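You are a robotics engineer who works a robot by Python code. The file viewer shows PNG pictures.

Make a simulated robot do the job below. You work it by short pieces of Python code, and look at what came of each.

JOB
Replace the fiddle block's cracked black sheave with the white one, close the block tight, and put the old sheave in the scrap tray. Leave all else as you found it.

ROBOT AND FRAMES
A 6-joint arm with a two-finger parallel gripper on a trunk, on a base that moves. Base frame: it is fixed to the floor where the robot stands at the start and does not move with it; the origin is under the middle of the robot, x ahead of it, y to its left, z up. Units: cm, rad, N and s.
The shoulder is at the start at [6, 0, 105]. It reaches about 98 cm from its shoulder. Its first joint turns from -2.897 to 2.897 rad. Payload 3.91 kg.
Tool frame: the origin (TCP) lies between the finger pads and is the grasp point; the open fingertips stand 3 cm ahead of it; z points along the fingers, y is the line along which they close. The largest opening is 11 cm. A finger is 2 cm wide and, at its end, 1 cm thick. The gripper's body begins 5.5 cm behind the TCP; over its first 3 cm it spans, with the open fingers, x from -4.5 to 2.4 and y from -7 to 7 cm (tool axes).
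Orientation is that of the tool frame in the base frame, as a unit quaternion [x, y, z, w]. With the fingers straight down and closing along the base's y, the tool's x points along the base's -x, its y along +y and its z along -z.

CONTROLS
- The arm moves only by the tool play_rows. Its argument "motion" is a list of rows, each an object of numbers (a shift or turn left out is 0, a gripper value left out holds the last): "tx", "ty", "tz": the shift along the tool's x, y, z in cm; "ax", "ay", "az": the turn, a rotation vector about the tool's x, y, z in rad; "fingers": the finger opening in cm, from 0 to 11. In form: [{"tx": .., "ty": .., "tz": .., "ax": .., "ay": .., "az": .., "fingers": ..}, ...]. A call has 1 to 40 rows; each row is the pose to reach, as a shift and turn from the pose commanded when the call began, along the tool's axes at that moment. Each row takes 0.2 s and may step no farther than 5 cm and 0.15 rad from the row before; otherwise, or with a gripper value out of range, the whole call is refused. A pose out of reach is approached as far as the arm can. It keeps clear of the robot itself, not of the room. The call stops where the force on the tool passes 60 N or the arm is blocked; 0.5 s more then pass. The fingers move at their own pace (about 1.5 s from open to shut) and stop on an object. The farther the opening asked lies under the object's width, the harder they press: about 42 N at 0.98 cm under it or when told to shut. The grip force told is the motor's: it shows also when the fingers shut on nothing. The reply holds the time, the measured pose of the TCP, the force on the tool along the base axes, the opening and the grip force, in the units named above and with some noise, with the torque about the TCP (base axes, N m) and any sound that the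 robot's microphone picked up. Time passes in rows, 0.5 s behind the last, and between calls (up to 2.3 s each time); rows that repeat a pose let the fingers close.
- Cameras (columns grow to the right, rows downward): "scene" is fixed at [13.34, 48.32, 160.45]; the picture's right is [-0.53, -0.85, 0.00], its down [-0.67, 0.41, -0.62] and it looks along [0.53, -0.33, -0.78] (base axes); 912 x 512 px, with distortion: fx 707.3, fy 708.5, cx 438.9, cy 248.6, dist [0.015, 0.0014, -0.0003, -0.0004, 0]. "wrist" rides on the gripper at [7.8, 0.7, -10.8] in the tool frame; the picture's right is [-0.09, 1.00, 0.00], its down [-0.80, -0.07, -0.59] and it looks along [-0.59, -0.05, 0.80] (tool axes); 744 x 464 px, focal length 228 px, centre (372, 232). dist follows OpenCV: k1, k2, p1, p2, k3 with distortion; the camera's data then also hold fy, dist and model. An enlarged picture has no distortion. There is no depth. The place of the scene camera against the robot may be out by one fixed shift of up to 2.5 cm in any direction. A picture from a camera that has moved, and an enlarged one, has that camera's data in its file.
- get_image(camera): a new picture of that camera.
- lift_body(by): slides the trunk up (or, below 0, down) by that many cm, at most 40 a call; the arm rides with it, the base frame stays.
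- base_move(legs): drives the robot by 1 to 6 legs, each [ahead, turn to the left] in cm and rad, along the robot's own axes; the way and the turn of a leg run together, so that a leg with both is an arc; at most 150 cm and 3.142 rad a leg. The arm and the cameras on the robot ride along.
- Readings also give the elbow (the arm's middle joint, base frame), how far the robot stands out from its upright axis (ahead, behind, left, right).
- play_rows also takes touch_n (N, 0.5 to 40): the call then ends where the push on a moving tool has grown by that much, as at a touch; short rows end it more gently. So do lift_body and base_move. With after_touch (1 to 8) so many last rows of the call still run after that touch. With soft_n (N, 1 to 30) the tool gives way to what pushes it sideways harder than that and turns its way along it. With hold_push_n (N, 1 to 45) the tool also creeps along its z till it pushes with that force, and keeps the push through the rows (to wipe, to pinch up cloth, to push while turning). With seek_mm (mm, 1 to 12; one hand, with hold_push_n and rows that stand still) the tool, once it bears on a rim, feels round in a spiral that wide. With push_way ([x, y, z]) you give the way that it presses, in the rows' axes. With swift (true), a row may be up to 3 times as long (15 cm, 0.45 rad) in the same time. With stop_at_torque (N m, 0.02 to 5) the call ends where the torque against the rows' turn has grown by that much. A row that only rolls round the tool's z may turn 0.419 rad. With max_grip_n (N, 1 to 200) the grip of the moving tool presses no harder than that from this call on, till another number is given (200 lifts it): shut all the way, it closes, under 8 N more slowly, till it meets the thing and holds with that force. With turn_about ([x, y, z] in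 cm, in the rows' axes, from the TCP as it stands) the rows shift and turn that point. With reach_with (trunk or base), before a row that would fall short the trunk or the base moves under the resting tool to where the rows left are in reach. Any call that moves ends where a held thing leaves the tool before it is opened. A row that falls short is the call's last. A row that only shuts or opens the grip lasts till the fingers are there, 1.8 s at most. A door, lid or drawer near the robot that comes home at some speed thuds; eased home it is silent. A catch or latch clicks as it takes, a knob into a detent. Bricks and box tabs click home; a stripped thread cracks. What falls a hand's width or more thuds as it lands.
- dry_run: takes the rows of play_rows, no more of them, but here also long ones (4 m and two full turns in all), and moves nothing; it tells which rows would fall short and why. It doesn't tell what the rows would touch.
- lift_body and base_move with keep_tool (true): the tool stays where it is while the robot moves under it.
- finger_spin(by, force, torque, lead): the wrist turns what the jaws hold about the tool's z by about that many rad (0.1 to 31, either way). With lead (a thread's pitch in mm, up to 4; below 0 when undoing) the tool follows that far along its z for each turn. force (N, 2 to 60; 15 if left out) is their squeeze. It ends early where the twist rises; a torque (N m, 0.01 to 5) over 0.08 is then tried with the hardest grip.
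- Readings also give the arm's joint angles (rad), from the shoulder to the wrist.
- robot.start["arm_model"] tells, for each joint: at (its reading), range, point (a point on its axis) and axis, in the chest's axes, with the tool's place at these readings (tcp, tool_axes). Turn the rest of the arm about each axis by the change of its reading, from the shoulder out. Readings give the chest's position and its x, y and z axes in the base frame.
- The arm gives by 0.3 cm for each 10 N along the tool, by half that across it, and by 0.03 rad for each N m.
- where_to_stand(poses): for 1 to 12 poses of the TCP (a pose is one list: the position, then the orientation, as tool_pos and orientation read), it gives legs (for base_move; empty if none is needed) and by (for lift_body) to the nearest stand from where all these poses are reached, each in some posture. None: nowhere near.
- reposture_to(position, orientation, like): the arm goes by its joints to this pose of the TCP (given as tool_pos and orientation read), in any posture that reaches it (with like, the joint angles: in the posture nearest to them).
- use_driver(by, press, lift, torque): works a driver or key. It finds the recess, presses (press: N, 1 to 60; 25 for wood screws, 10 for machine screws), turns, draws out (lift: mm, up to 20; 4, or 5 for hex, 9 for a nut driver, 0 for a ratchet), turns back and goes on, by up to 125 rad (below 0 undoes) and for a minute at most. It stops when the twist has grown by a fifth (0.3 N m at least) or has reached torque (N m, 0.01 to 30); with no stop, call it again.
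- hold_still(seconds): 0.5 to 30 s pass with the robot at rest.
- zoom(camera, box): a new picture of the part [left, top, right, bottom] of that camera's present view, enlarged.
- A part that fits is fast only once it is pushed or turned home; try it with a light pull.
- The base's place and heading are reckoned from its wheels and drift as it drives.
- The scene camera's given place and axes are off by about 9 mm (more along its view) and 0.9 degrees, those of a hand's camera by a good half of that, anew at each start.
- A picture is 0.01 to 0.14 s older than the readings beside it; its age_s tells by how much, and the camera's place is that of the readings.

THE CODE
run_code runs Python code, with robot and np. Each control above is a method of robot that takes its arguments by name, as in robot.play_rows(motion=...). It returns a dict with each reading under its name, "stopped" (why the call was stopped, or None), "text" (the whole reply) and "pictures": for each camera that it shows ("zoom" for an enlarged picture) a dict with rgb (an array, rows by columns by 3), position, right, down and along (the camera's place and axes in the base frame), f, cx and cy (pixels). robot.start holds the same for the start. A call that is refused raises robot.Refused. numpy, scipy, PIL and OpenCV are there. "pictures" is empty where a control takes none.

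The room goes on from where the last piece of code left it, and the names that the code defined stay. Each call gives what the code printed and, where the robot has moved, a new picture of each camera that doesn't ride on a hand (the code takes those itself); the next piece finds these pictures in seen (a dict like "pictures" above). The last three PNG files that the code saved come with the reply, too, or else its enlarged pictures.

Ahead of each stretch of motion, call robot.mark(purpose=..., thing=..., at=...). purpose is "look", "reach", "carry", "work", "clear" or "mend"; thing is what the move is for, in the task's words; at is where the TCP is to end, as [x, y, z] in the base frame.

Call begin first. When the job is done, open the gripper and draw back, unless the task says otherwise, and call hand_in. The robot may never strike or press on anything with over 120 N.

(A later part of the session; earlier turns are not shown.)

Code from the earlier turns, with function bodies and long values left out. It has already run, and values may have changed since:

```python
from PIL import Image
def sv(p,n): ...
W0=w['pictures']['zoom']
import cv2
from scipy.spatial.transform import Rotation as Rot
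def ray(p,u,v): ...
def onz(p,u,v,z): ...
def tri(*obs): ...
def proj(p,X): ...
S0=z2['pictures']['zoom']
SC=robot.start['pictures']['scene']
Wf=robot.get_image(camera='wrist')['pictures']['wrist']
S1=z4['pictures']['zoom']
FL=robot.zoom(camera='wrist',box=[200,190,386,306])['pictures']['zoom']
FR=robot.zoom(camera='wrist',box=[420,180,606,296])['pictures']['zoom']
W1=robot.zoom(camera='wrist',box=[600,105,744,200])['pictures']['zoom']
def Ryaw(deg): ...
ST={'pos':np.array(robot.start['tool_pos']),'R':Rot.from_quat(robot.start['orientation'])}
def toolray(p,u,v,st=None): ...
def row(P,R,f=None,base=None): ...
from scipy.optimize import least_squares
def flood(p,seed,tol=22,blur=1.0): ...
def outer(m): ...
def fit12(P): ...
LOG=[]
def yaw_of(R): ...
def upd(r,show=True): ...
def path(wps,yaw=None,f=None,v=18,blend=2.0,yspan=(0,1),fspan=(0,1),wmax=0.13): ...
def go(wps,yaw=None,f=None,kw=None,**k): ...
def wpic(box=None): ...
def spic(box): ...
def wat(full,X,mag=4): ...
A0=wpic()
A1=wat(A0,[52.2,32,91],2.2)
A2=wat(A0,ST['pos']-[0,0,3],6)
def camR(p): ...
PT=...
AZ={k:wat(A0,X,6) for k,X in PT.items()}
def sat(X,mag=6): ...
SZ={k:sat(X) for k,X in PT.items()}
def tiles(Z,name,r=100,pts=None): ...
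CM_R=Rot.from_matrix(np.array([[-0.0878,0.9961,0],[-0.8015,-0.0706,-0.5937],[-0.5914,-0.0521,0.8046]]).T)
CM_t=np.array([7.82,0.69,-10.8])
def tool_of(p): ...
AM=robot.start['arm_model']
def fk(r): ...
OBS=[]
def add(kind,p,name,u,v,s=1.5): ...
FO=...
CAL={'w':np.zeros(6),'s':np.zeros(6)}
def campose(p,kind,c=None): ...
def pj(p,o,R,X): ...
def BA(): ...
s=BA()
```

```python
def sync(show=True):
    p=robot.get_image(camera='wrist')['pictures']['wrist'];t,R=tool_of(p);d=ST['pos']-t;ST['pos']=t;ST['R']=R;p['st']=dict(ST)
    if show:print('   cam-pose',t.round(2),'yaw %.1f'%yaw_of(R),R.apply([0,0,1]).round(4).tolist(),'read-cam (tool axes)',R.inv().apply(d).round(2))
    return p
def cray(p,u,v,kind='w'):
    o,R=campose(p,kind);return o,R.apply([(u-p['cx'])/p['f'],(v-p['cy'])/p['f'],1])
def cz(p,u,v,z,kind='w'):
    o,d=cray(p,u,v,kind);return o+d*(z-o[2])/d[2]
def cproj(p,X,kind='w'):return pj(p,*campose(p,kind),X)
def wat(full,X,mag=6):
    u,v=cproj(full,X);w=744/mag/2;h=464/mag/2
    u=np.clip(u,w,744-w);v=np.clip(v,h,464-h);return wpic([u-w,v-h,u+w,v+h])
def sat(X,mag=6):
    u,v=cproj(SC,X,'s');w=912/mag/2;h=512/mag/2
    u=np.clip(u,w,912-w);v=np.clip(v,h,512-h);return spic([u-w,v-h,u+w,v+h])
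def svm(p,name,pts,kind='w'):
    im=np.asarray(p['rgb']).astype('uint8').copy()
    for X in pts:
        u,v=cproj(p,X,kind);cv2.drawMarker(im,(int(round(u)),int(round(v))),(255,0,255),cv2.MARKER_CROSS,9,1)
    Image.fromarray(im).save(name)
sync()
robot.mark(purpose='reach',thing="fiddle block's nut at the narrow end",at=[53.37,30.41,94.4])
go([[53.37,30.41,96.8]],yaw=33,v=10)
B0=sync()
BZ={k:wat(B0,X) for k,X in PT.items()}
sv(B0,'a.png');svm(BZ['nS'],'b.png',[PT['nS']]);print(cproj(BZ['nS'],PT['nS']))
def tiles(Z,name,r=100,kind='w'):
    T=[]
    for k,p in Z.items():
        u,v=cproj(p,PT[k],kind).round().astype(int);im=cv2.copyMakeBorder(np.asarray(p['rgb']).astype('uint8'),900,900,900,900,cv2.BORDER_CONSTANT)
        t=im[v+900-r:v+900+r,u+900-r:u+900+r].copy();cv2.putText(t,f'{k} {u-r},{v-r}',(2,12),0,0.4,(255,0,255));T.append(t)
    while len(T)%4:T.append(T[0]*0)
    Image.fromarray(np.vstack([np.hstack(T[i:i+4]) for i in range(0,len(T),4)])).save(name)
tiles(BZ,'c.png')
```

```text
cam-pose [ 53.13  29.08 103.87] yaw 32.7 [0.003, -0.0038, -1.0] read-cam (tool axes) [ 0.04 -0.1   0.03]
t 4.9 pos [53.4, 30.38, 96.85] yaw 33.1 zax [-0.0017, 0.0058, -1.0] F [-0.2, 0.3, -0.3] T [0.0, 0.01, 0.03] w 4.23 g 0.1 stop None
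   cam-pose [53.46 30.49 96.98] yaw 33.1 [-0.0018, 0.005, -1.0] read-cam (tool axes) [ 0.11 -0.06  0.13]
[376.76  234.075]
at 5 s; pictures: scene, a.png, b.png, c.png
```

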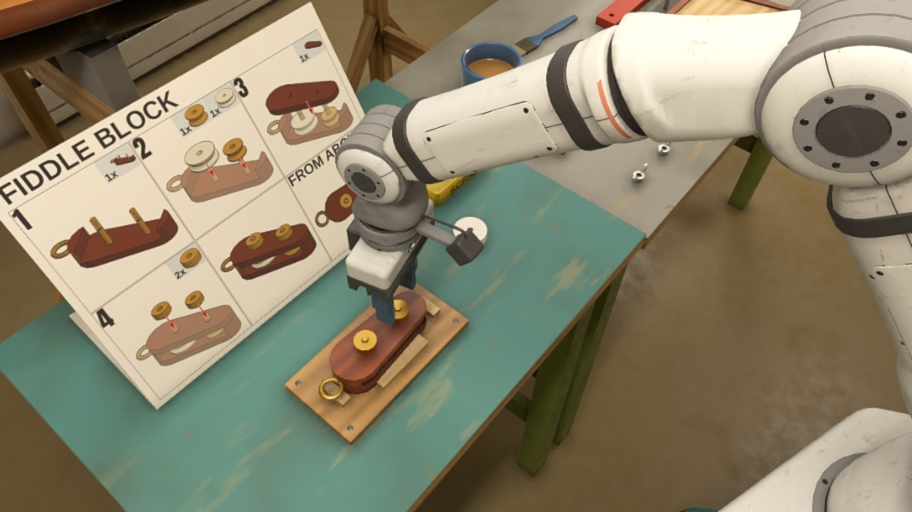

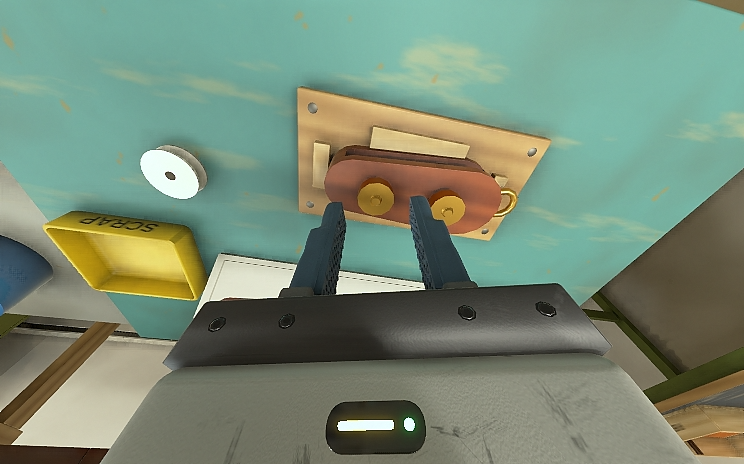

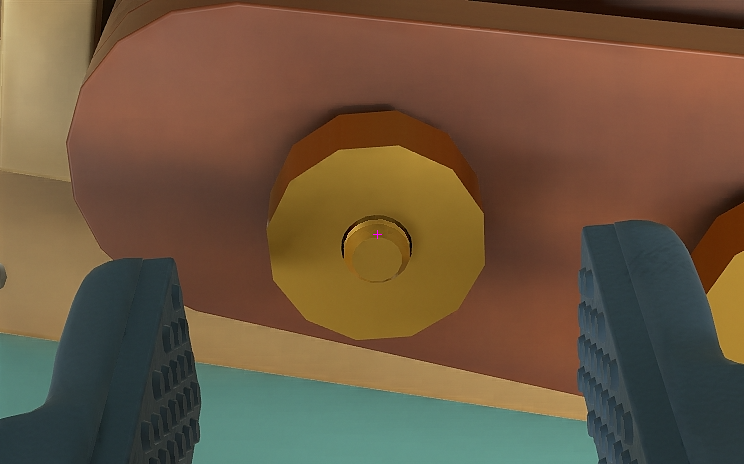

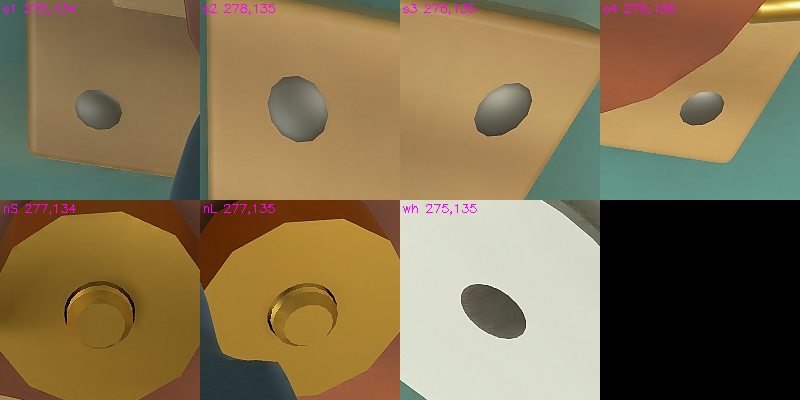

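```python
def addt(Z,d,r=100,kind='w',s=1.5):
    for k,(a,b) in d.items():
        u,v=cproj(Z[k],PT[k],kind).round().astype(int);add(kind,Z[k],k,u-r+a,v-r+b,s)
addt(BZ,dict(s1=(98.5,109),s2=(98,108.5),s3=(103,109.5),s4=(102,108),nS=(99.5,112),nL=(102.5,113),wh=(93.5,111)))
PE={}
def key(p):return tuple(np.round(p['position'],2))
def campose(p,kind,c=None,e=None):
    c=CAL[kind] if c is None else c
    if kind=='w':
        if '_t' not in p:p['_t']=tool_of(p)
        t,R=p['_t'];e=PE.get(key(p)) if e is None else e
        if e is not None:t=t+e[:3];R=Rot.from_rotvec(e[3:])*R
        return t+R.apply(CM_t+c[:3]),R*CM_R*Rot.from_rotvec(c[3:])
    return np.array(p['position'])+c[:3],camR(p)*Rot.from_rotvec(c[3:])
def BA(sp=0.05,sr=0.002):
    names=sorted({o[2] for o in OBS});ks=list(dict.fromkeys(key(o[1]) for o in OBS if o[0]=='w'));n0=15+3*len(names)
    def f(x):
        cw,cs,fg=x[:6],x[6:12],x[12:15];X=dict(zip(names,x[15:n0].reshape(-1,3)));E=dict(zip(ks,x[n0:].reshape(-1,6)));r=[];C={}
        for kind,p,n,u,v,s in OBS:
            k=key(p)
            if k not in C:C[k]=campose(p,kind,cw if kind=='w' else cs,E.get(k))
            r+=list((pj(p,*C[k],X[n])-[u,v])/s)
        for p,u,v,sx,sy,w in FO:r+=list((pj(p,CM_t+cw[:3],CM_R*Rot.from_rotvec(cw[3:]),[sx*fg[0],sy*(w/2+fg[1]),fg[2]])-[u,v])/2.0)
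        r+=list(cw[:3]/0.5)+list(cw[3:]/0.009)+list(cs[:3]/1.5)+list(cs[3:]/0.016)+[(fg[0]-1)/.2,(fg[1]-.1)/.2,(fg[2]-3)/.15]
        zs=np.array([X[k][2] for k in('s1','s2','s3','s4')]);r+=list((zs-zs.mean())/.02)+[(X['nS'][2]-X['nL'][2])/.02]
        for e in E.values():r+=list(e[:3]/sp)+list(e[3:]/sr)
        return np.array(r)
    s=least_squares(f,np.r_[CAL['w'],CAL['s'],1,.1,3,np.ravel([PT[n] for n in names]),np.zeros(6*len(ks))]);x=s.x;sd=np.sqrt(np.diag(np.linalg.inv(s.jac.T@s.jac)))
    CAL['w']=x[:6];CAL['s']=x[6:12];print('w',x[:6],sd[:6],'\ns',x[6:12],'\nfg',x[12:15],'cost',s.cost)
    for i,n in enumerate(names):PT[n]=x[15+3*i:18+3*i];print(n,PT[n],sd[15+3*i:18+3*i])
    for k,e in zip(ks,x[n0:].reshape(-1,6)):PE[k]=e;print('e',e)
    return s
s=BA(0.003,0.0001);s=BA()
p=BZ['nS'];z=PT['nS'][2]
top=[(345,149),(399,145),(452,168),(484,212),(485,263),(458,311),(411,337),(358,340),(307,317),(274,277),(268,226),(292,178)]
P=np.array([cz(p,*uv,z) for uv in top]);c=P.mean(0);print(c,np.linalg.norm(P-c,axis=1),(np.degrees(np.arctan2(*(P-c)[:,1::-1].T))+15)%30)
for h in (1.0,1.1,1.2,1.3):print(h,cproj(p,P[1]-[0,0,h]),cproj(p,P[0]-[0,0,h]))
for h in (.3,.4,.5):print(h,cproj(p,c+[0,0,h]))
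print('tool',ST['pos']+PE[key(p)][:3])
```

```text
w [ 0.377 -0.319  0.681 -0.012  0.002 -0.004] [0.058 0.024 0.164 0.002 0.001 0.001] 
s [-1.742  0.692  2.048 -0.01  -0.016  0.005] 
fg [0.964 0.112 2.969] cost 17.547509738907337
nL [51.711 35.623 92.553] [0.058 0.053 0.179]
nS [53.363 30.421 92.553] [0.063 0.04  0.179]
s1 [59.261 26.411 87.518] [0.078 0.04  0.179]
s2 [51.111 23.765 87.494] [0.06  0.034 0.179]
s3 [45.426 41.38  87.508] [0.047 0.059 0.181]
s4 [53.594 44.064 87.523] [0.062 0.069 0.18 ]
wh [62.209 14.442 87.753] [0.08  0.051 0.177]
e [ 0.001  0.     0.001  0.    -0.    -0.   ]
e [-0.  0.  0.  0.  0.  0.]
e [-0.001 -0.    -0.001 -0.     0.     0.   ]
w [ 0.207 -0.269  0.62  -0.001 -0.002 -0.002] [0.072 0.041 0.166 0.004 0.002 0.002] 
s [-1.241  1.486  1.862 -0.01  -0.004  0.003] 
fg [0.955 0.103 2.963] cost 6.4234847235408195
nL [51.717 35.617 92.434] [0.078 0.085 0.207]
nS [53.369 30.406 92.433] [0.083 0.061 0.207]
s1 [59.198 26.321 87.421] [0.106 0.062 0.207]
s2 [51.042 23.708 87.416] [0.08  0.054 0.207]
s3 [45.404 41.35  87.421] [0.074 0.106 0.209]
s4 [53.561 43.966 87.421] [0.093 0.121 0.208]
wh [62.122 14.327 87.674] [0.106 0.073 0.194]
e [ 0.025  0.007  0.046 -0.    -0.001  0.   ]
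e [ 0.006  0.015  0.008  0.001  0.    -0.   ]
e [-0.03  -0.023 -0.056 -0.     0.     0.   ]
[53.363 30.414 92.433] [1.32  1.33  1.331 1.338 1.33  1.364 1.368 1.361 1.329 1.338 1.343 1.352] [0.352 3.126 3.26  2.977 2.975 0.995 1.637 3.143 1.946 1.739 1.494 1.581]
1.0 [396.652 110.099] [345.274 113.964]
1.1 [396.429 106.794] [345.3   110.646]
1.2 [396.209 103.521] [345.326 107.361]
1.3 [395.991 100.28 ] [345.352 104.106]
0.3 [378.147 258.146]
0.4 [378.283 262.272]
0.5 [378.421 266.44 ]
tool [53.426 30.467 96.92 ]
at 5 s; pictures: none, as the robot has not moved
```

```python
robot.mark(purpose='reach',thing="fiddle block's nut at the narrow end",at=[53.37,30.41,94.7])
go([[53.39,30.43,94.72]],yaw=32.2,f=3.4,v=2.5,kw=dict(touch_n=5))
C0=sync()
p=wat(C0,PT['nS']);svm(p,'a.png',[PT['nS'],ST['pos']+ST['R'].apply([0,0,ST['pos'][2]-PT['nS'][2]])]);CZ=p
print(cproj(p,PT['nS']),cproj(p,ST['pos']+ST['R'].apply([0,0,ST['pos'][2]-PT['nS'][2]])))
sv(sat(PT['nS']),'b.png')
```

```text
t 6.3 pos [53.35, 30.27, 94.57] yaw 32.6 zax [-0.0002, -0.0063, -1.0] F [-0.6, -0.6, 0.2] T [0.0, 0.01, -0.02] w 3.36 g 0.2 stop None
   cam-pose [53.38 30.37 94.68] yaw 32.6 [0.0018, -0.0056, -1.0] read-cam (tool axes) [ 0.08 -0.07  0.11]
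[375.848 233.323] [371.558 232.544]
at 6 s; pictures: scene, a.png, b.png
```

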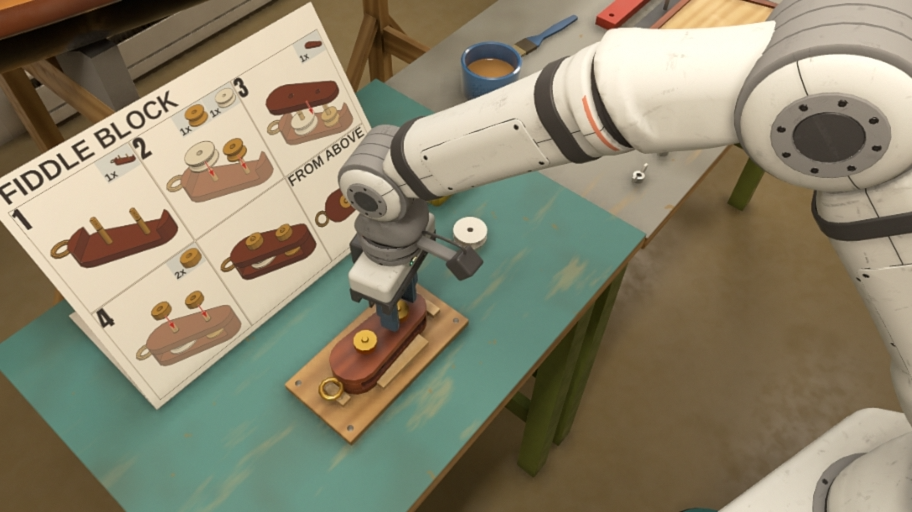

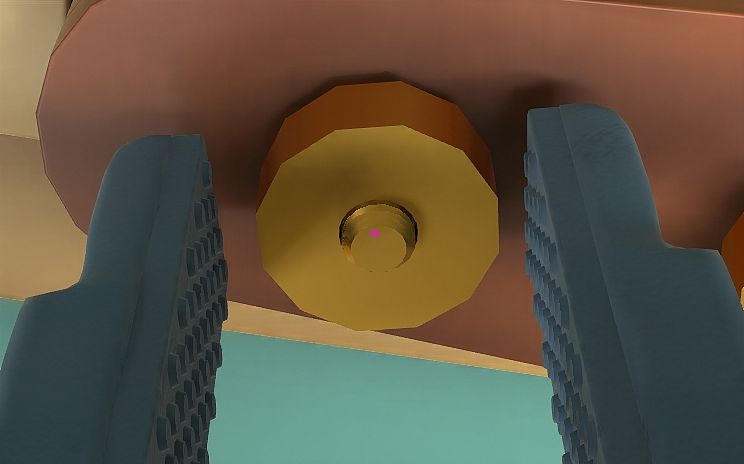

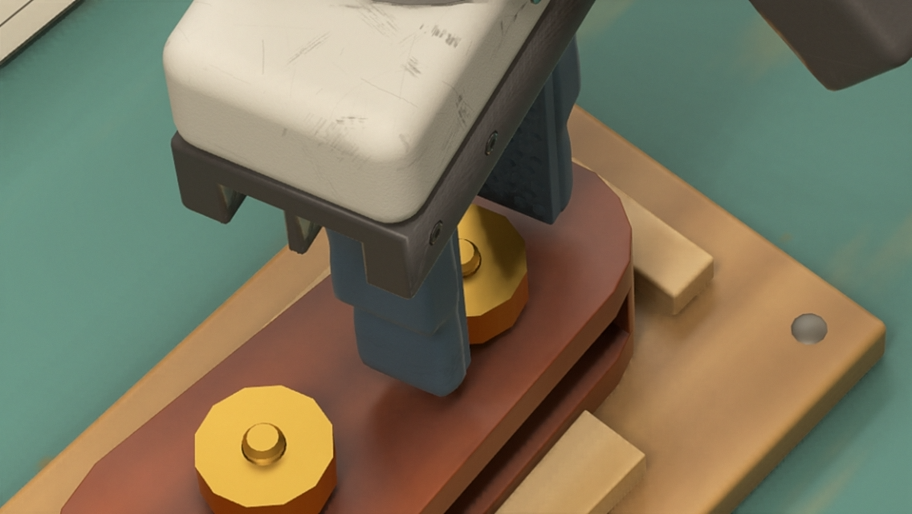

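```python
robot.mark(purpose='work',thing="unscrew the block's nut at the narrow end",at=[53.37,30.41,96.0])
r=upd(robot.finger_spin(by=-6.28,force=25,torque=1.0,lead=-1.25));print(r['text'])
C1=sync();p=wat(C1,PT['nS']);svm(p,'a.png',[PT['nS']]);CZ1=p
sv(sat(PT['nS']),'b.png')
```

```text
t 23.6 pos [53.35, 30.24, 94.8] yaw 32.4 zax [0.0009, -0.0102, -0.9999] F [-0.7, 0.2, -0.1] T [0.03, -0.01, 0.0] w 3.92 g 0.0 stop None
clock: 23.6
tool_pos: [53.35, 30.24, 94.8]
orientation: [-0.279, 0.96, -0.005, -0.001]
wrist_force: [-0.7, 0.2, -0.1]
mean force: [-0.07, -0.1, -1.73]
wrist_torque: [0.03, -0.01, 0.0]
gripper_width: 3.92
grasp_force: 0.0
joint angles: [-0.571, 0.59, 0.0, 1.672, -0.012, 0.883, 0.014]
elbow: [27.45, 13.67, 135.89]
trunk travel left (down, up): [-47.5, 13.5]
robot x, y, heading: [-0.09, 0.14, -0.003]
stands out: [59.3, 26.0, 36.4, 26.3]
chest position: [0.08, -0.01, 104.89]
chest axes: [[1.0, 0.0, -0.0002], [0.0, 1.0, -0.0001], [0.0002, 0.0001, 1.0]]
fingers rolled: -6.283
strokes: 4
   cam-pose [53.41 30.31 95.05] yaw 32.4 [0.0018, -0.0083, -1.0] read-cam (tool axes) [ 0.09 -0.02  0.25]
at 24 s; pictures: scene, a.png, b.png
```

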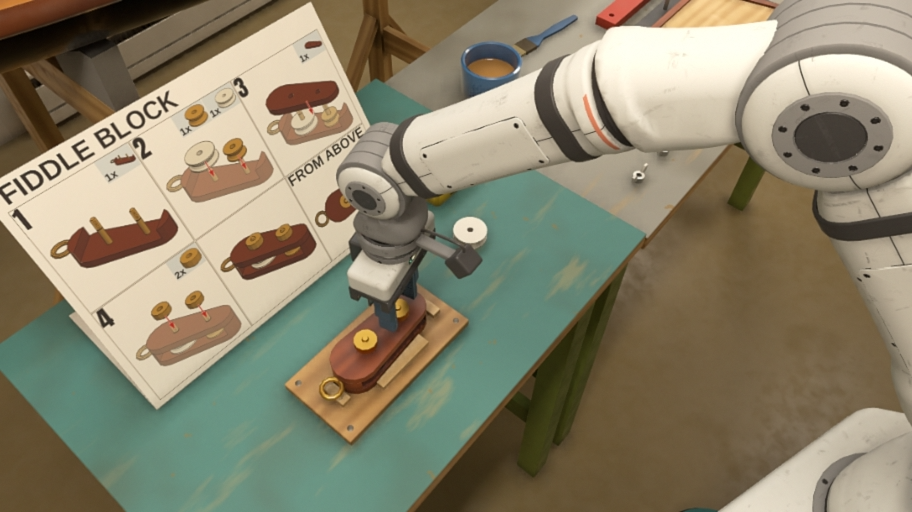

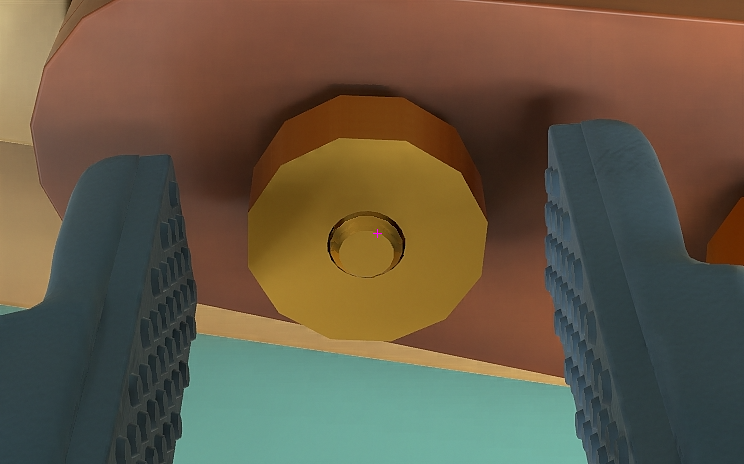

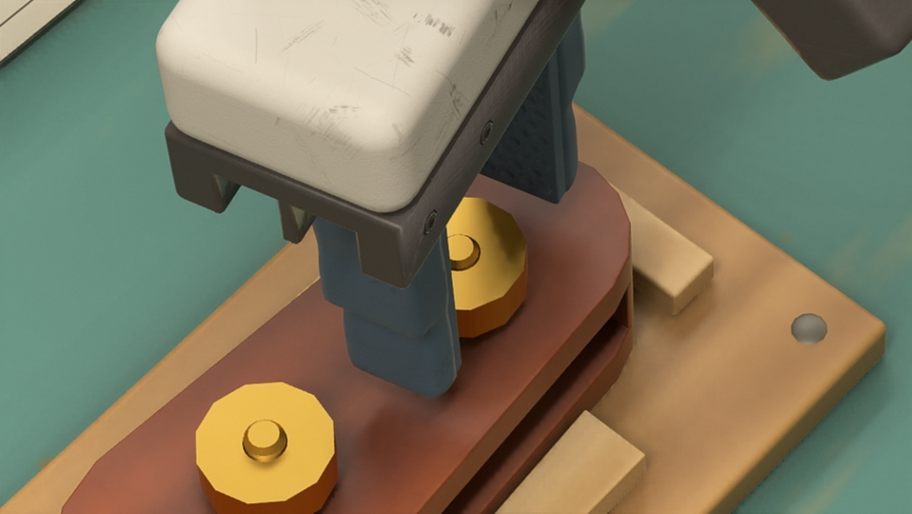

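```python
def nutfit(p,verts,tip=None,R=1.343):
    def rad(z):
        P=np.array([cz(p,*uv,z) for uv in verts]);c=P.mean(0);return np.linalg.norm(P-c,axis=1).mean(),c,P
    z=least_squares(lambda z:rad(z[0])[0]-R,[92.]).x[0];_,c,P=rad(z)
    ang=np.degrees(np.angle(np.exp(12j*np.arctan2(*(P-c)[:,1::-1].T)).mean()))/12+15
    print('nut top',c,'flat',ang%30)
    if tip:
        h=least_squares(lambda h:cproj(p,c+[0,0,h[0]])-tip,[0.]).x[0];print('tip above',h)
    t,Rt=tool_of(p);print('in tool',Rt.inv().apply(c-t))
nutfit(CZ,[(342,129),(407,125),(464,150),(497,197),(498,253),(471,301),(420,327),(358,330),(302,308),(265,264),(257,211),(285,160)],(378,248.5))
nutfit(CZ1,[(337,138),(405,141),(460,172),(487,222),(481,276),(445,320),(388,341),(328,338),(277,310),(249,263),(249,210),(281,165)],(366.5,254))
def crop(p,u,v,r=60,m=5):return cv2.resize(np.asarray(p['rgb']).astype('uint8')[v-r:v+r,u-r:u+r],None,fx=m,fy=m,interpolation=cv2.INTER_CUBIC)
Image.fromarray(np.hstack([crop(CZ,378,240,50,4),crop(CZ1,366,245,50,4)])).save('a.png')
```

```text
nut top [53.375 30.468 92.362] flat 1.832255864020885
tip above 0.3147690699853335
in tool [-0.052  0.094  2.32 ]
nut top [53.481 30.325 92.557] flat 24.646772329966534
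tip above 0.20024974009206659
in tool [-0.075 -0.002  2.496]
at 24 s; pictures: a.png
```

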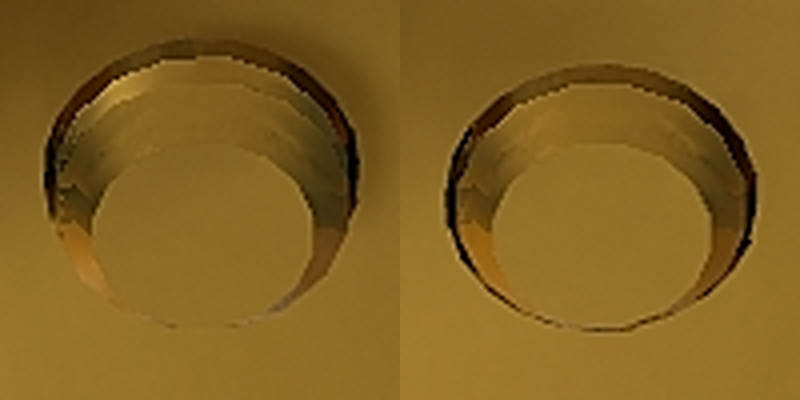

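```python
upd(robot.play_rows(motion=[dict(tx=-0.05,tz=0.33,fingers=3.3)]))
C2=sync()
r=upd(robot.finger_spin(by=-18.85,force=15,torque=0.5,lead=-1.25));print(r['text'][r['text'].find('chest axes'):])
C1=sync();p=wat(C1,PT['nS']+[0,0,.5]);sv(p,'a.png');CZ2=p
sv(sat(PT['nS']),'b.png')
```

```text
t 24.3 pos [53.44, 30.25, 94.64] yaw 32.4 zax [0.0009, -0.0102, -0.9999] F [-0.1, 0.1, -0.6] T [-0.02, 0.02, 0.0] w 3.35 g 0.1 stop None
   cam-pose [53.43 30.29 94.66] yaw 32.4 [0.0023, -0.0104, -0.9999] read-cam (tool axes) [ 0.01 -0.04  0.02]
t 77.9 pos [53.28, 30.31, 95.25] yaw 33.5 zax [0.0029, -0.0096, -1.0] F [0.5, -0.4, -0.4] T [0.0, -0.01, 0.03] w 3.84 g 0.1 stop None
chest axes: [[1.0, 0.0, -0.0002], [0.0, 1.0, -0.0001], [0.0002, 0.0001, 1.0]]
fingers rolled: -18.85
strokes: 8
   cam-pose [53.48 30.47 95.24] yaw 33.4 [0.0041, -0.0094, -0.9999] read-cam (tool axes) [ 0.26 -0.02 -0.01]
at 78 s; pictures: scene, a.png, b.png
```

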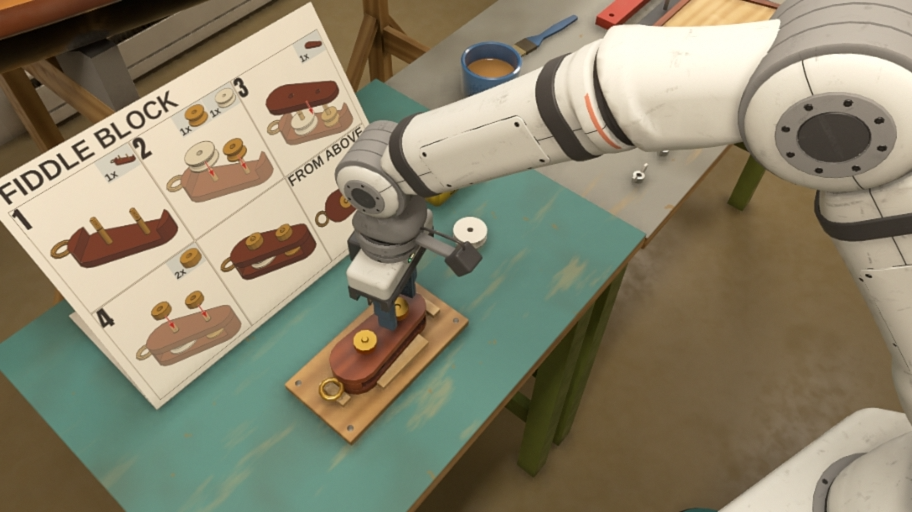

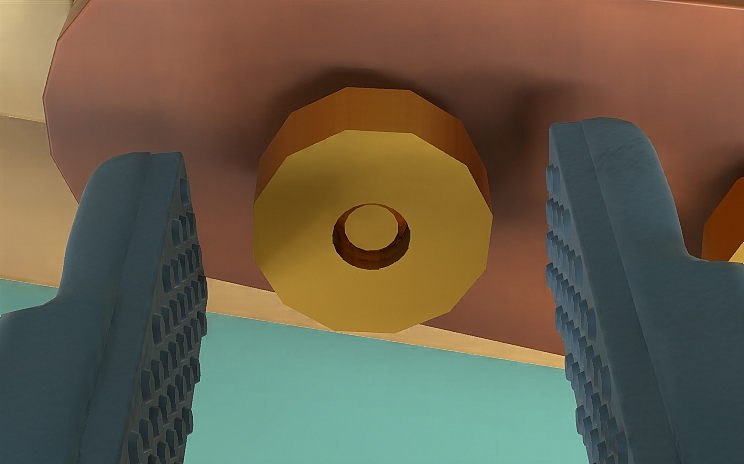

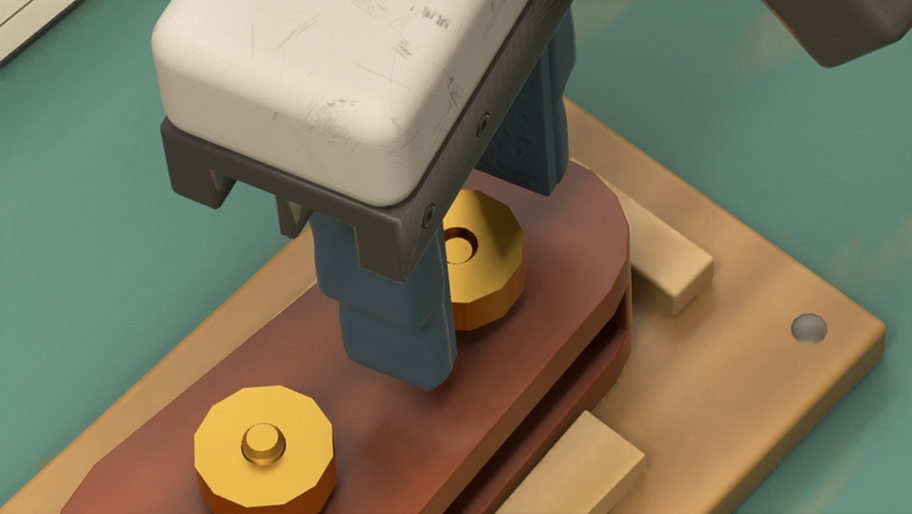

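```python
nutfit(CZ2,[(344,129),(412,133),(467,166),(493,216),(486,270),(450,313),(393,333),(332,329),(281,301),(253,254),(254,201),(287,156)],(371.5,227))
```

```text
nut top [53.45  30.418 92.848] flat 24.929506304013948
tip above -0.18962388607505684
in tool [ 0.051 -0.001  2.396]
at 78 s; pictures: none, as the robot has not moved
```

```python
upd(robot.play_rows(motion=[dict(tz=0.33,fingers=3.3)]))
C2=sync()
def tail(r):print(r['text'][r['text'].find('chest axes'):].split('\n',1)[-1], '| mean',r.get('mean force'))
r=upd(robot.finger_spin(by=-31,force=15,lead=-1.25));tail(r)
C1=sync();p=wat(C1,ST['pos']-[0,0,2.3]);sv(p,'a.png');CZ3=p
sv(sat(PT['nS']),'b.png')
```

```text
t 78.6 pos [53.42, 30.34, 94.72] yaw 33.5 zax [0.0029, -0.0096, -1.0] F [0.5, -0.5, 0.0] T [-0.01, 0.01, 0.05] w 3.26 g 0.0 stop None
   cam-pose [53.44 30.33 94.99] yaw 33.4 [0.0049, -0.0104, -0.9999] read-cam (tool axes) [0.01 0.02 0.27]
t 85.3 pos [53.59, 30.48, 95.45] yaw 183.6 zax [0.0041, -0.0039, -1.0] F [-0.7, -0.1, 0.0] T [0.0, 0.03, -0.04] w 2.46 g 12.3 stop it has come off its thread and is still held
fingers rolled: -2.618
strokes: 2
stopped: it has come off its thread and is still held | mean None
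   cam-pose [53.42 30.49 95.4 ] yaw 183.5 [0.0043, -0.004, -1.0] read-cam (tool axes) [ 0.17  0.02 -0.05]
at 85 s; pictures: scene, a.png, b.png
```

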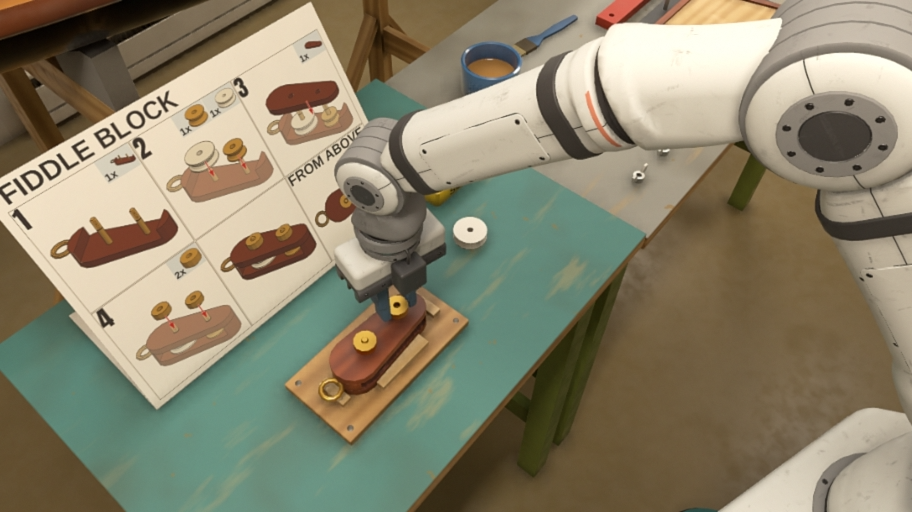

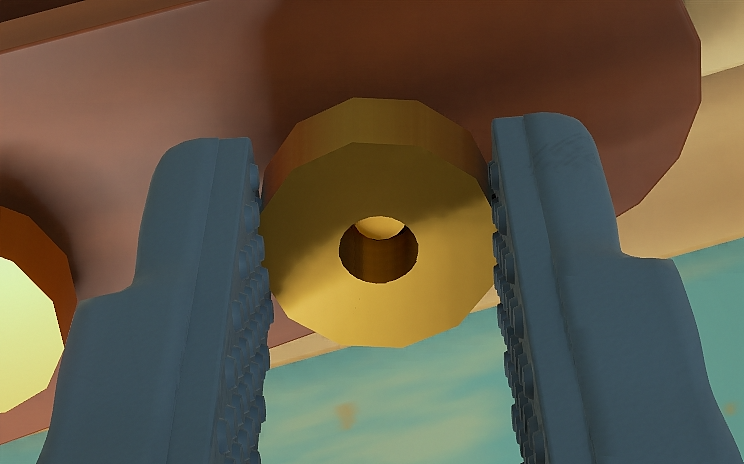

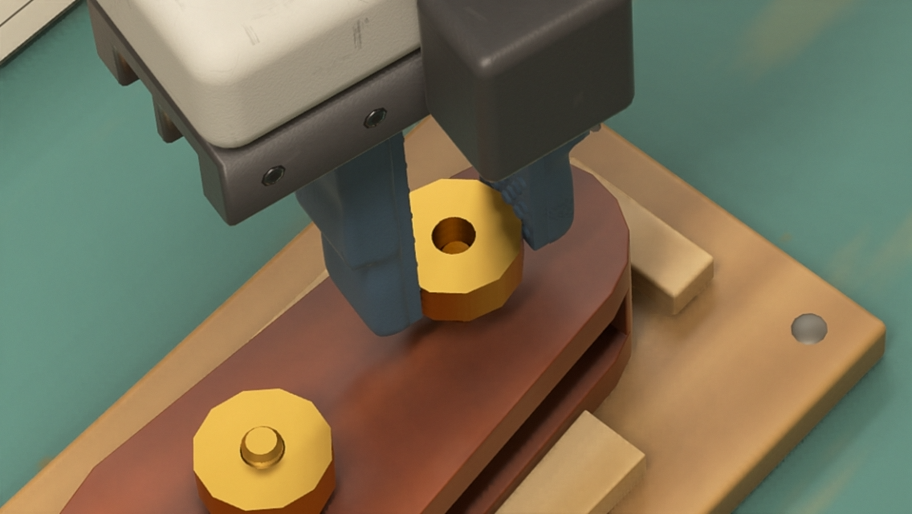

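```python
nutfit(CZ3,[(350,142),(414,145),(469,176),(469,315),(404,347),(340,345),(286,315),(290,172)][:0] or [(350,142),(414,145),(469,176),(404,347),(340,345),(286,315)])
DZ={k:wat(C1,PT[k]) for k in('s1','s2','s3','s4','wh')}
tiles(DZ,'a.png');sv(C1,'b.png');sv(DZ['wh'],'c.png')
```

```text
nut top [53.308 30.502 93.175] flat 26.531347004603006
in tool [-0.119 -0.027  2.22 ]
at 85 s; pictures: a.png, b.png, c.png
```

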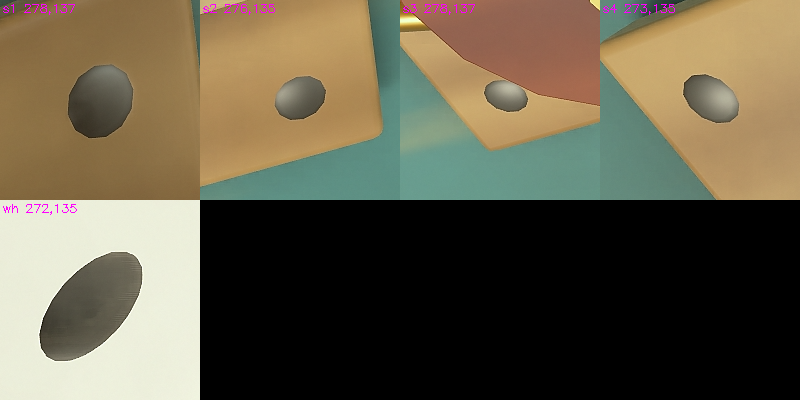

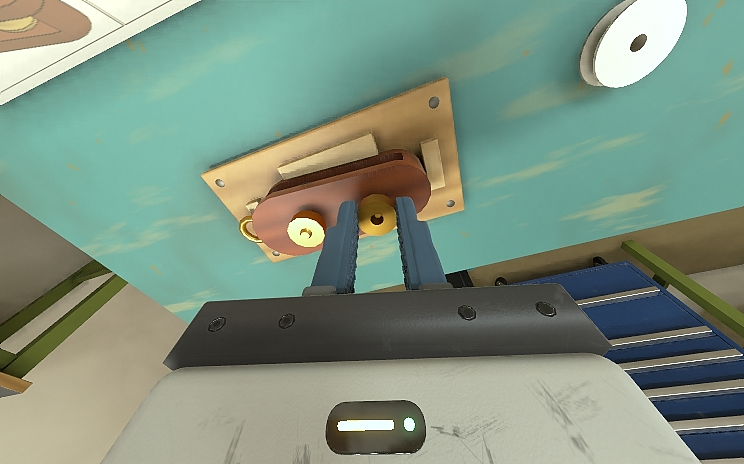

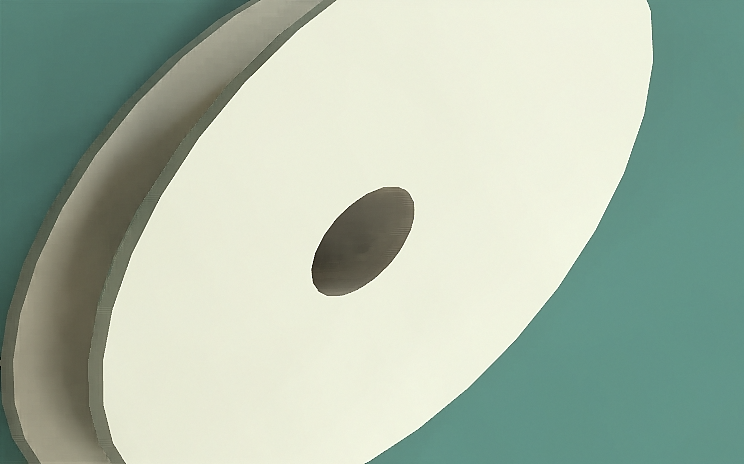

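```python
addt(DZ,dict(s1=(100.5,101.5),s2=(100.5,98),s3=(106,95.5),s4=(111,98.5),wh=(91,106.5)))
s=BA()
nutfit(CZ3,[(350,142),(414,145),(469,176),(404,347),(340,345),(286,315)])
d=PT['s3']-PT['s2']+PT['s4']-PT['s1'];U=np.r_[d[:2]/np.linalg.norm(d[:2]),0];N=np.array([U[1],-U[0],0]);print(U,N,np.degrees(np.arctan2(U[1],U[0])))
def un(X):return np.array([np.dot(X,U),np.dot(X,N),X[2]])
def xyz(u,n,z):return u*U+n*N+[0,0,z]
for k in PT:print(k,un(PT[k]))
WZ=wat(C1,PT['wh']-[0,0,.5],3.5)
def circ(c,r,n=24):return [c+[r*np.cos(a),r*np.sin(a),0] for a in np.arange(n)*2*np.pi/n]
svm(WZ,'a.png',circ(PT['wh'],2.3)+circ(PT['wh']-[0,0,1.4],2.3))
svm(S1,'b.png',circ(PT['wh'],2.3)+circ(PT['wh']-[0,0,1.4],2.3),'s')
print('tray',[un(cz(S1,*uv,89.5,'s')) for uv in [(420,39),(589,133),(413,289),(243,179)]], un(cz(S1,413,333,86.25,'s')))
print('sheet',un(cz(S1,311,328,86.25,'s')),'edge',un(cz(SC,645,233,86.25,'s')),un(cz(SC,410,511,86.25,'s')))
```

```text
w [ 0.207 -0.249  0.584 -0.    -0.003 -0.003] [0.055 0.03  0.152 0.003 0.002 0.002] 
s [-1.215  1.668  1.835 -0.009 -0.002  0.002] 
fg [0.957 0.111 2.965] cost 8.907815952580266
nL [51.708 35.614 92.378] [0.04  0.053 0.168]
nS [53.363 30.394 92.376] [0.039 0.038 0.168]
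s1 [59.19  26.29  87.366] [0.04  0.04  0.164]
s2 [51.024 23.678 87.363] [0.037 0.036 0.164]
s3 [45.385 41.343 87.365] [0.05  0.064 0.165]
s4 [53.548 43.95  87.365] [0.05  0.068 0.165]
wh [62.096 14.287 87.645] [0.053 0.06  0.162]
e [ 0.022  0.007  0.021 -0.    -0.001  0.   ]
e [ 0.007  0.01   0.005  0.001 -0.    -0.   ]
e [-0.033 -0.033 -0.106 -0.     0.     0.   ]
e [ 0.006  0.014  0.078  0.    -0.    -0.   ]
nut top [53.327 30.517 93.272] flat 26.492605785701343
in tool [-0.099 -0.04   2.123]
[-0.304  0.953  0.   ] [0.953 0.304 0.   ] 107.70908894759594
s1 [ 7.04  64.382 87.366]
s2 [ 7.036 55.808 87.363]
s3 [25.578 55.811 87.365]
s4 [25.578 64.38  87.365]
nS [12.722 60.08  92.376]
nL [18.198 60.091 92.378]
wh [-5.278 63.499 87.645]
tray [array([-17.5  ,  79.429,  89.5  ]), array([-17.676,  70.11 ,  89.5  ]), array([-6.02 , 70.001, 89.5  ]), array([-6.121, 79.478, 89.5  ])] [-6.381 70.33  86.25 ]
sheet [-3.841 73.745 86.25 ] edge [-21.4    45.389  86.25 ] [27.837 44.84  86.25 ]
at 85 s; pictures: a.png, b.png
```

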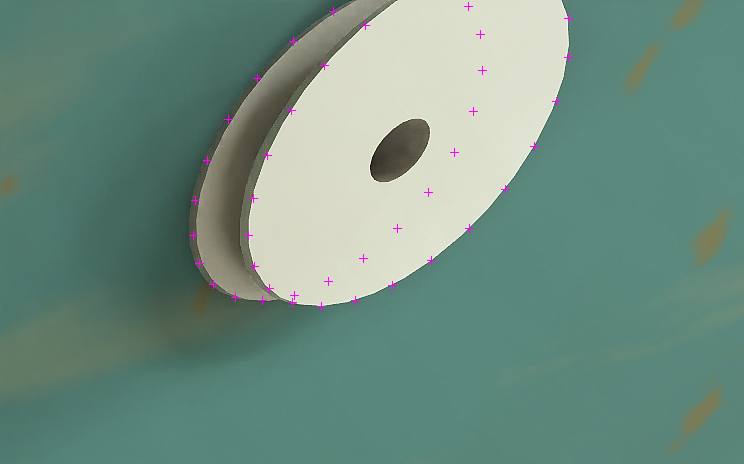

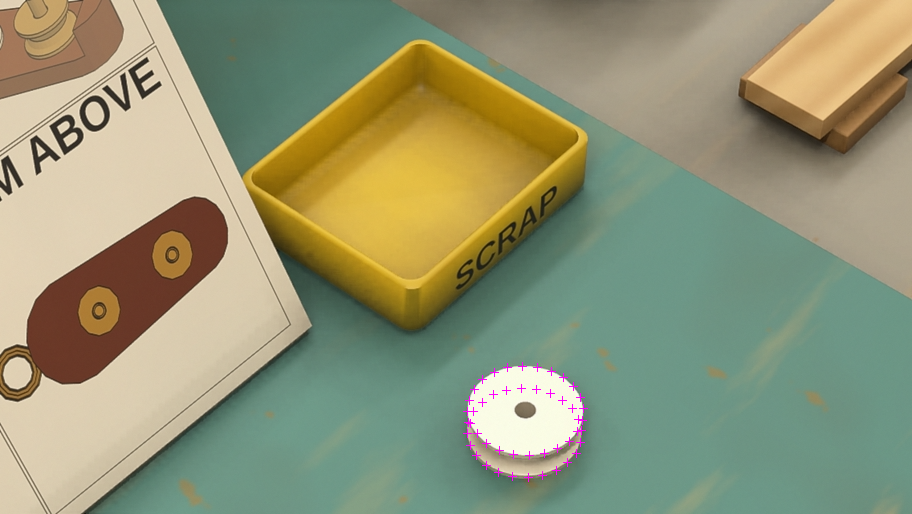

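```python
OFF_S=dict(pos=ST['pos'].copy())
TZ=86.15
PS=xyz(1.3,53.0,TZ+3.15)
robot.mark(purpose='carry',thing="the block's first nut, to the table",at=PS.round(2).tolist())
p0=ST['pos'].copy()
rows=[row(p0+[0,0,h],ST['R']) for h in (0.3,0.8,1.5)]
keep=dict(ST)
def path_from(P,R,wps,**k):
    """rows of a path that begins at pose (P,R), expressed from the present pose"""
    keep=dict(ST);ST['pos']=np.array(P,float);ST['R']=R;rs=path(wps,**k);b=dict(ST);ST.update(keep);out=[]
    for r in rs:out.append(row(b['pos']+b['R'].apply([r['tx'],r['ty'],r['tz']]),b['R']*Rot.from_rotvec([r['ax'],r['ay'],r['az']]),r.get('fingers')))
    return out
rows+=path_from(p0+[0,0,1.5],ST['R'],[p0+[0,0,3],[PS[0],PS[1],97],PS+[0,0,0.7]],yaw=107.7,v=10,blend=1.5)
upd(robot.play_rows(motion=rows));E0=sync()
if ST['w']>2.2:
    go([PS-[0,0,0.25]],v=1.0,kw=dict(touch_n=2.5));E0=sync()
p=wat(E0,ST['pos']-[0,0,2.3]);sv(p,'a.png');EZ=p
sv(sat(PS-[0,0,2]),'b.png')
```

```text
t 89.5 pos [50.16, 17.29, 90.17] yaw 107.8 zax [-0.0016, 0.0012, -1.0] F [-0.1, 0.3, -1.0] T [0.01, 0.01, -0.01] w 2.4 g 39.4 stop None
   cam-pose [50.17 17.43 90.02] yaw 107.8 [-0.0008, 0.0015, -1.0] read-cam (tool axes) [ 0.13  0.05 -0.15]
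t 90.8 pos [50.15, 17.27, 89.62] yaw 107.8 zax [0.0, 0.0, -1.0] F [1.3, 0.0, 0.2] T [0.01, -0.02, -0.01] w 2.4 g 39.7 stop stopped in row 4: the force on the tool changed by as much as was asked; the commanded pose now lies on the row's line, as far along as the tool got
   cam-pose [50.09 17.31 89.76] yaw 107.9 [0.0006, 0.0034, -1.0] read-cam (tool axes) [ 0.06 -0.05  0.14]
at 91 s; pictures: scene, a.png, b.png
```

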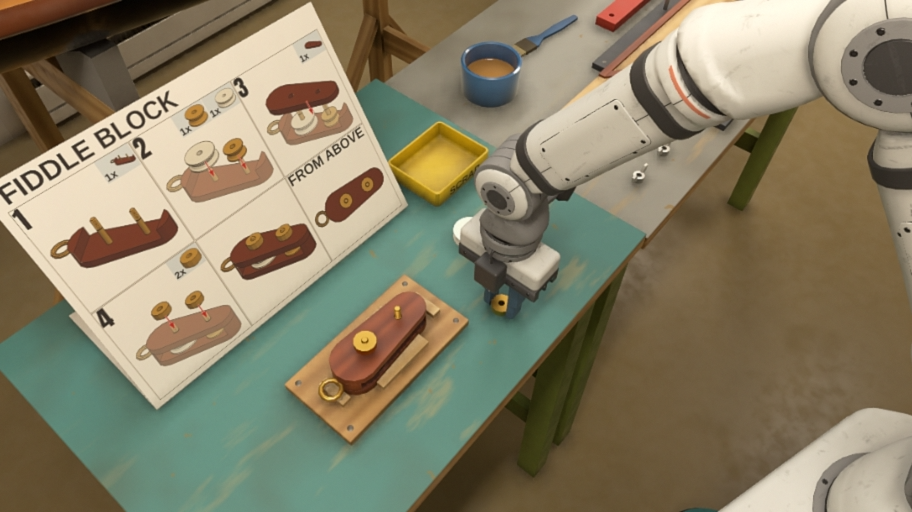

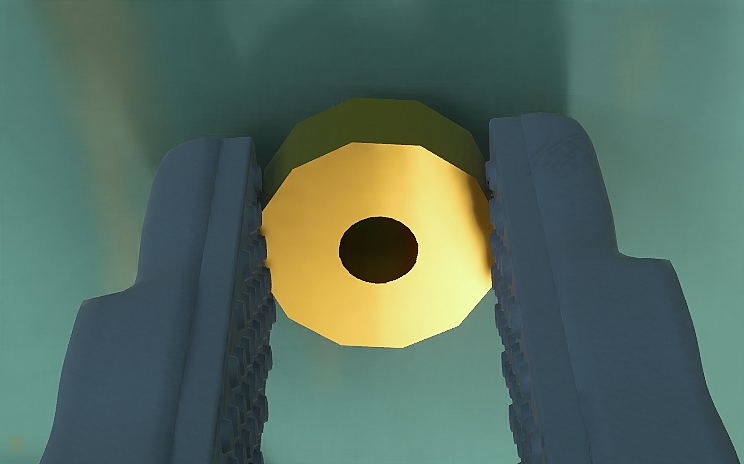

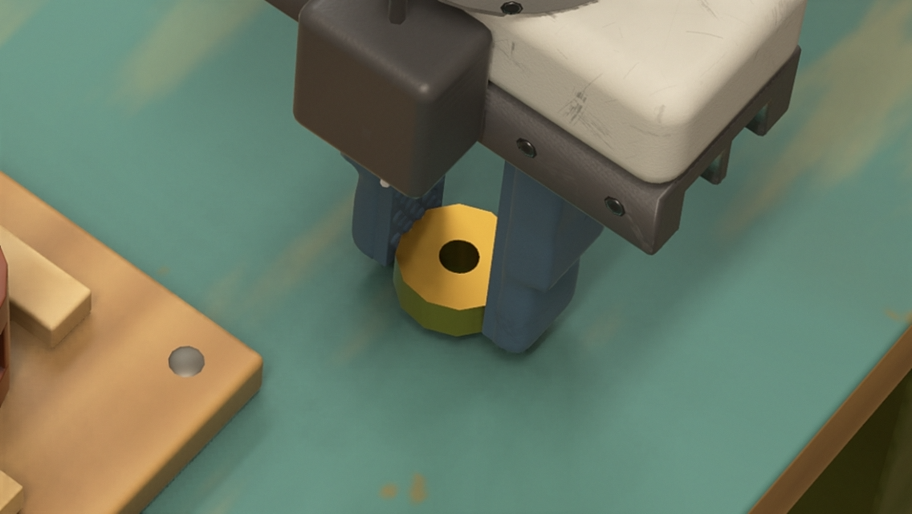

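```python
def ortho(p,kind,u0,u1,n0,n1,z,res=0.04):
    uu,nn=np.meshgrid(np.arange(u0,u1,res),np.arange(n0,n1,res));X=uu[...,None]*U+nn[...,None]*N+[0,0,z]
    uv=cproj(p,X.reshape(-1,3),kind).reshape(*uu.shape,2).astype(np.float32)
    return cv2.remap(np.asarray(p['rgb']).astype('uint8'),uv[...,0],uv[...,1],cv2.INTER_LINEAR)
def rg(a):a=a.astype(float);g=cv2.GaussianBlur(a[...,0]/(a[...,1]+1),(0,0),2);g-=cv2.GaussianBlur(g,(0,0),20);return (g-g.mean())/g.std()
for z in np.arange(85.6,87.0,0.1):
    a=rg(ortho(S0,'s',12,22,48,53,z));b=rg(ortho(B0,'w',12,22,48,53,z));c=rg(ortho(W0,'w',-9,2,48,55,z));d=rg(ortho(C1,'w',-9,2,48,55,z));e=rg(ortho(A0,'w',-9,2,48,55,z))
    print(round(z,1),round((a*b).mean(),3),round((c*d).mean(),3),round((c*e).mean(),3))
```

```text
85.6 0.11 0.128 0.019
85.7 0.127 0.275 -0.03
85.8 0.142 0.496 -0.077
85.9 0.157 0.751 -0.121
86.0 0.168 0.943 -0.158
86.1 0.176 0.976 -0.191
86.2 0.179 0.835 -0.218
86.3 0.177 0.604 -0.244
86.4 0.172 0.38 -0.266
86.5 0.162 0.219 -0.286
86.6 0.15 0.118 -0.301
86.7 0.137 0.039 -0.307
86.8 0.123 -0.049 -0.304
86.9 0.109 -0.147 -0.291
87.0 0.095 -0.232 -0.268
at 91 s; pictures: none, as the robot has not moved
```

```python
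go([[PS[0],PS[1],89.1]],v=0.8,kw=dict(touch_n=5));E0=sync()
p=wat(E0,ST['pos']-[0,0,2.3]);sv(p,'a.png');EZ=p
sv(sat(PS-[0,0,2]),'b.png')
SB=sat((PT['nS']+PT['nL'])/2);svm(SB,'c.png',[PT['nL'],PT['nS']+[0,0,.32]],'s')
```

```text
t 92.1 pos [50.14, 17.28, 89.62] yaw 108.0 zax [-0.0012, -0.0016, -1.0] F [-1.0, 0.3, 1.2] T [0.02, 0.02, -0.03] w 2.4 g 40.1 stop stopped in row 4: the force on the tool changed by as much as was asked; the commanded pose now lies on the row's line, as far along as the tool got
   cam-pose [50.21 17.42 89.62] yaw 107.9 [0.0006, -0.0006, -1.0] read-cam (tool axes) [0.11 0.11 0.  ]
at 92 s; pictures: scene, a.png, b.png, c.png
```

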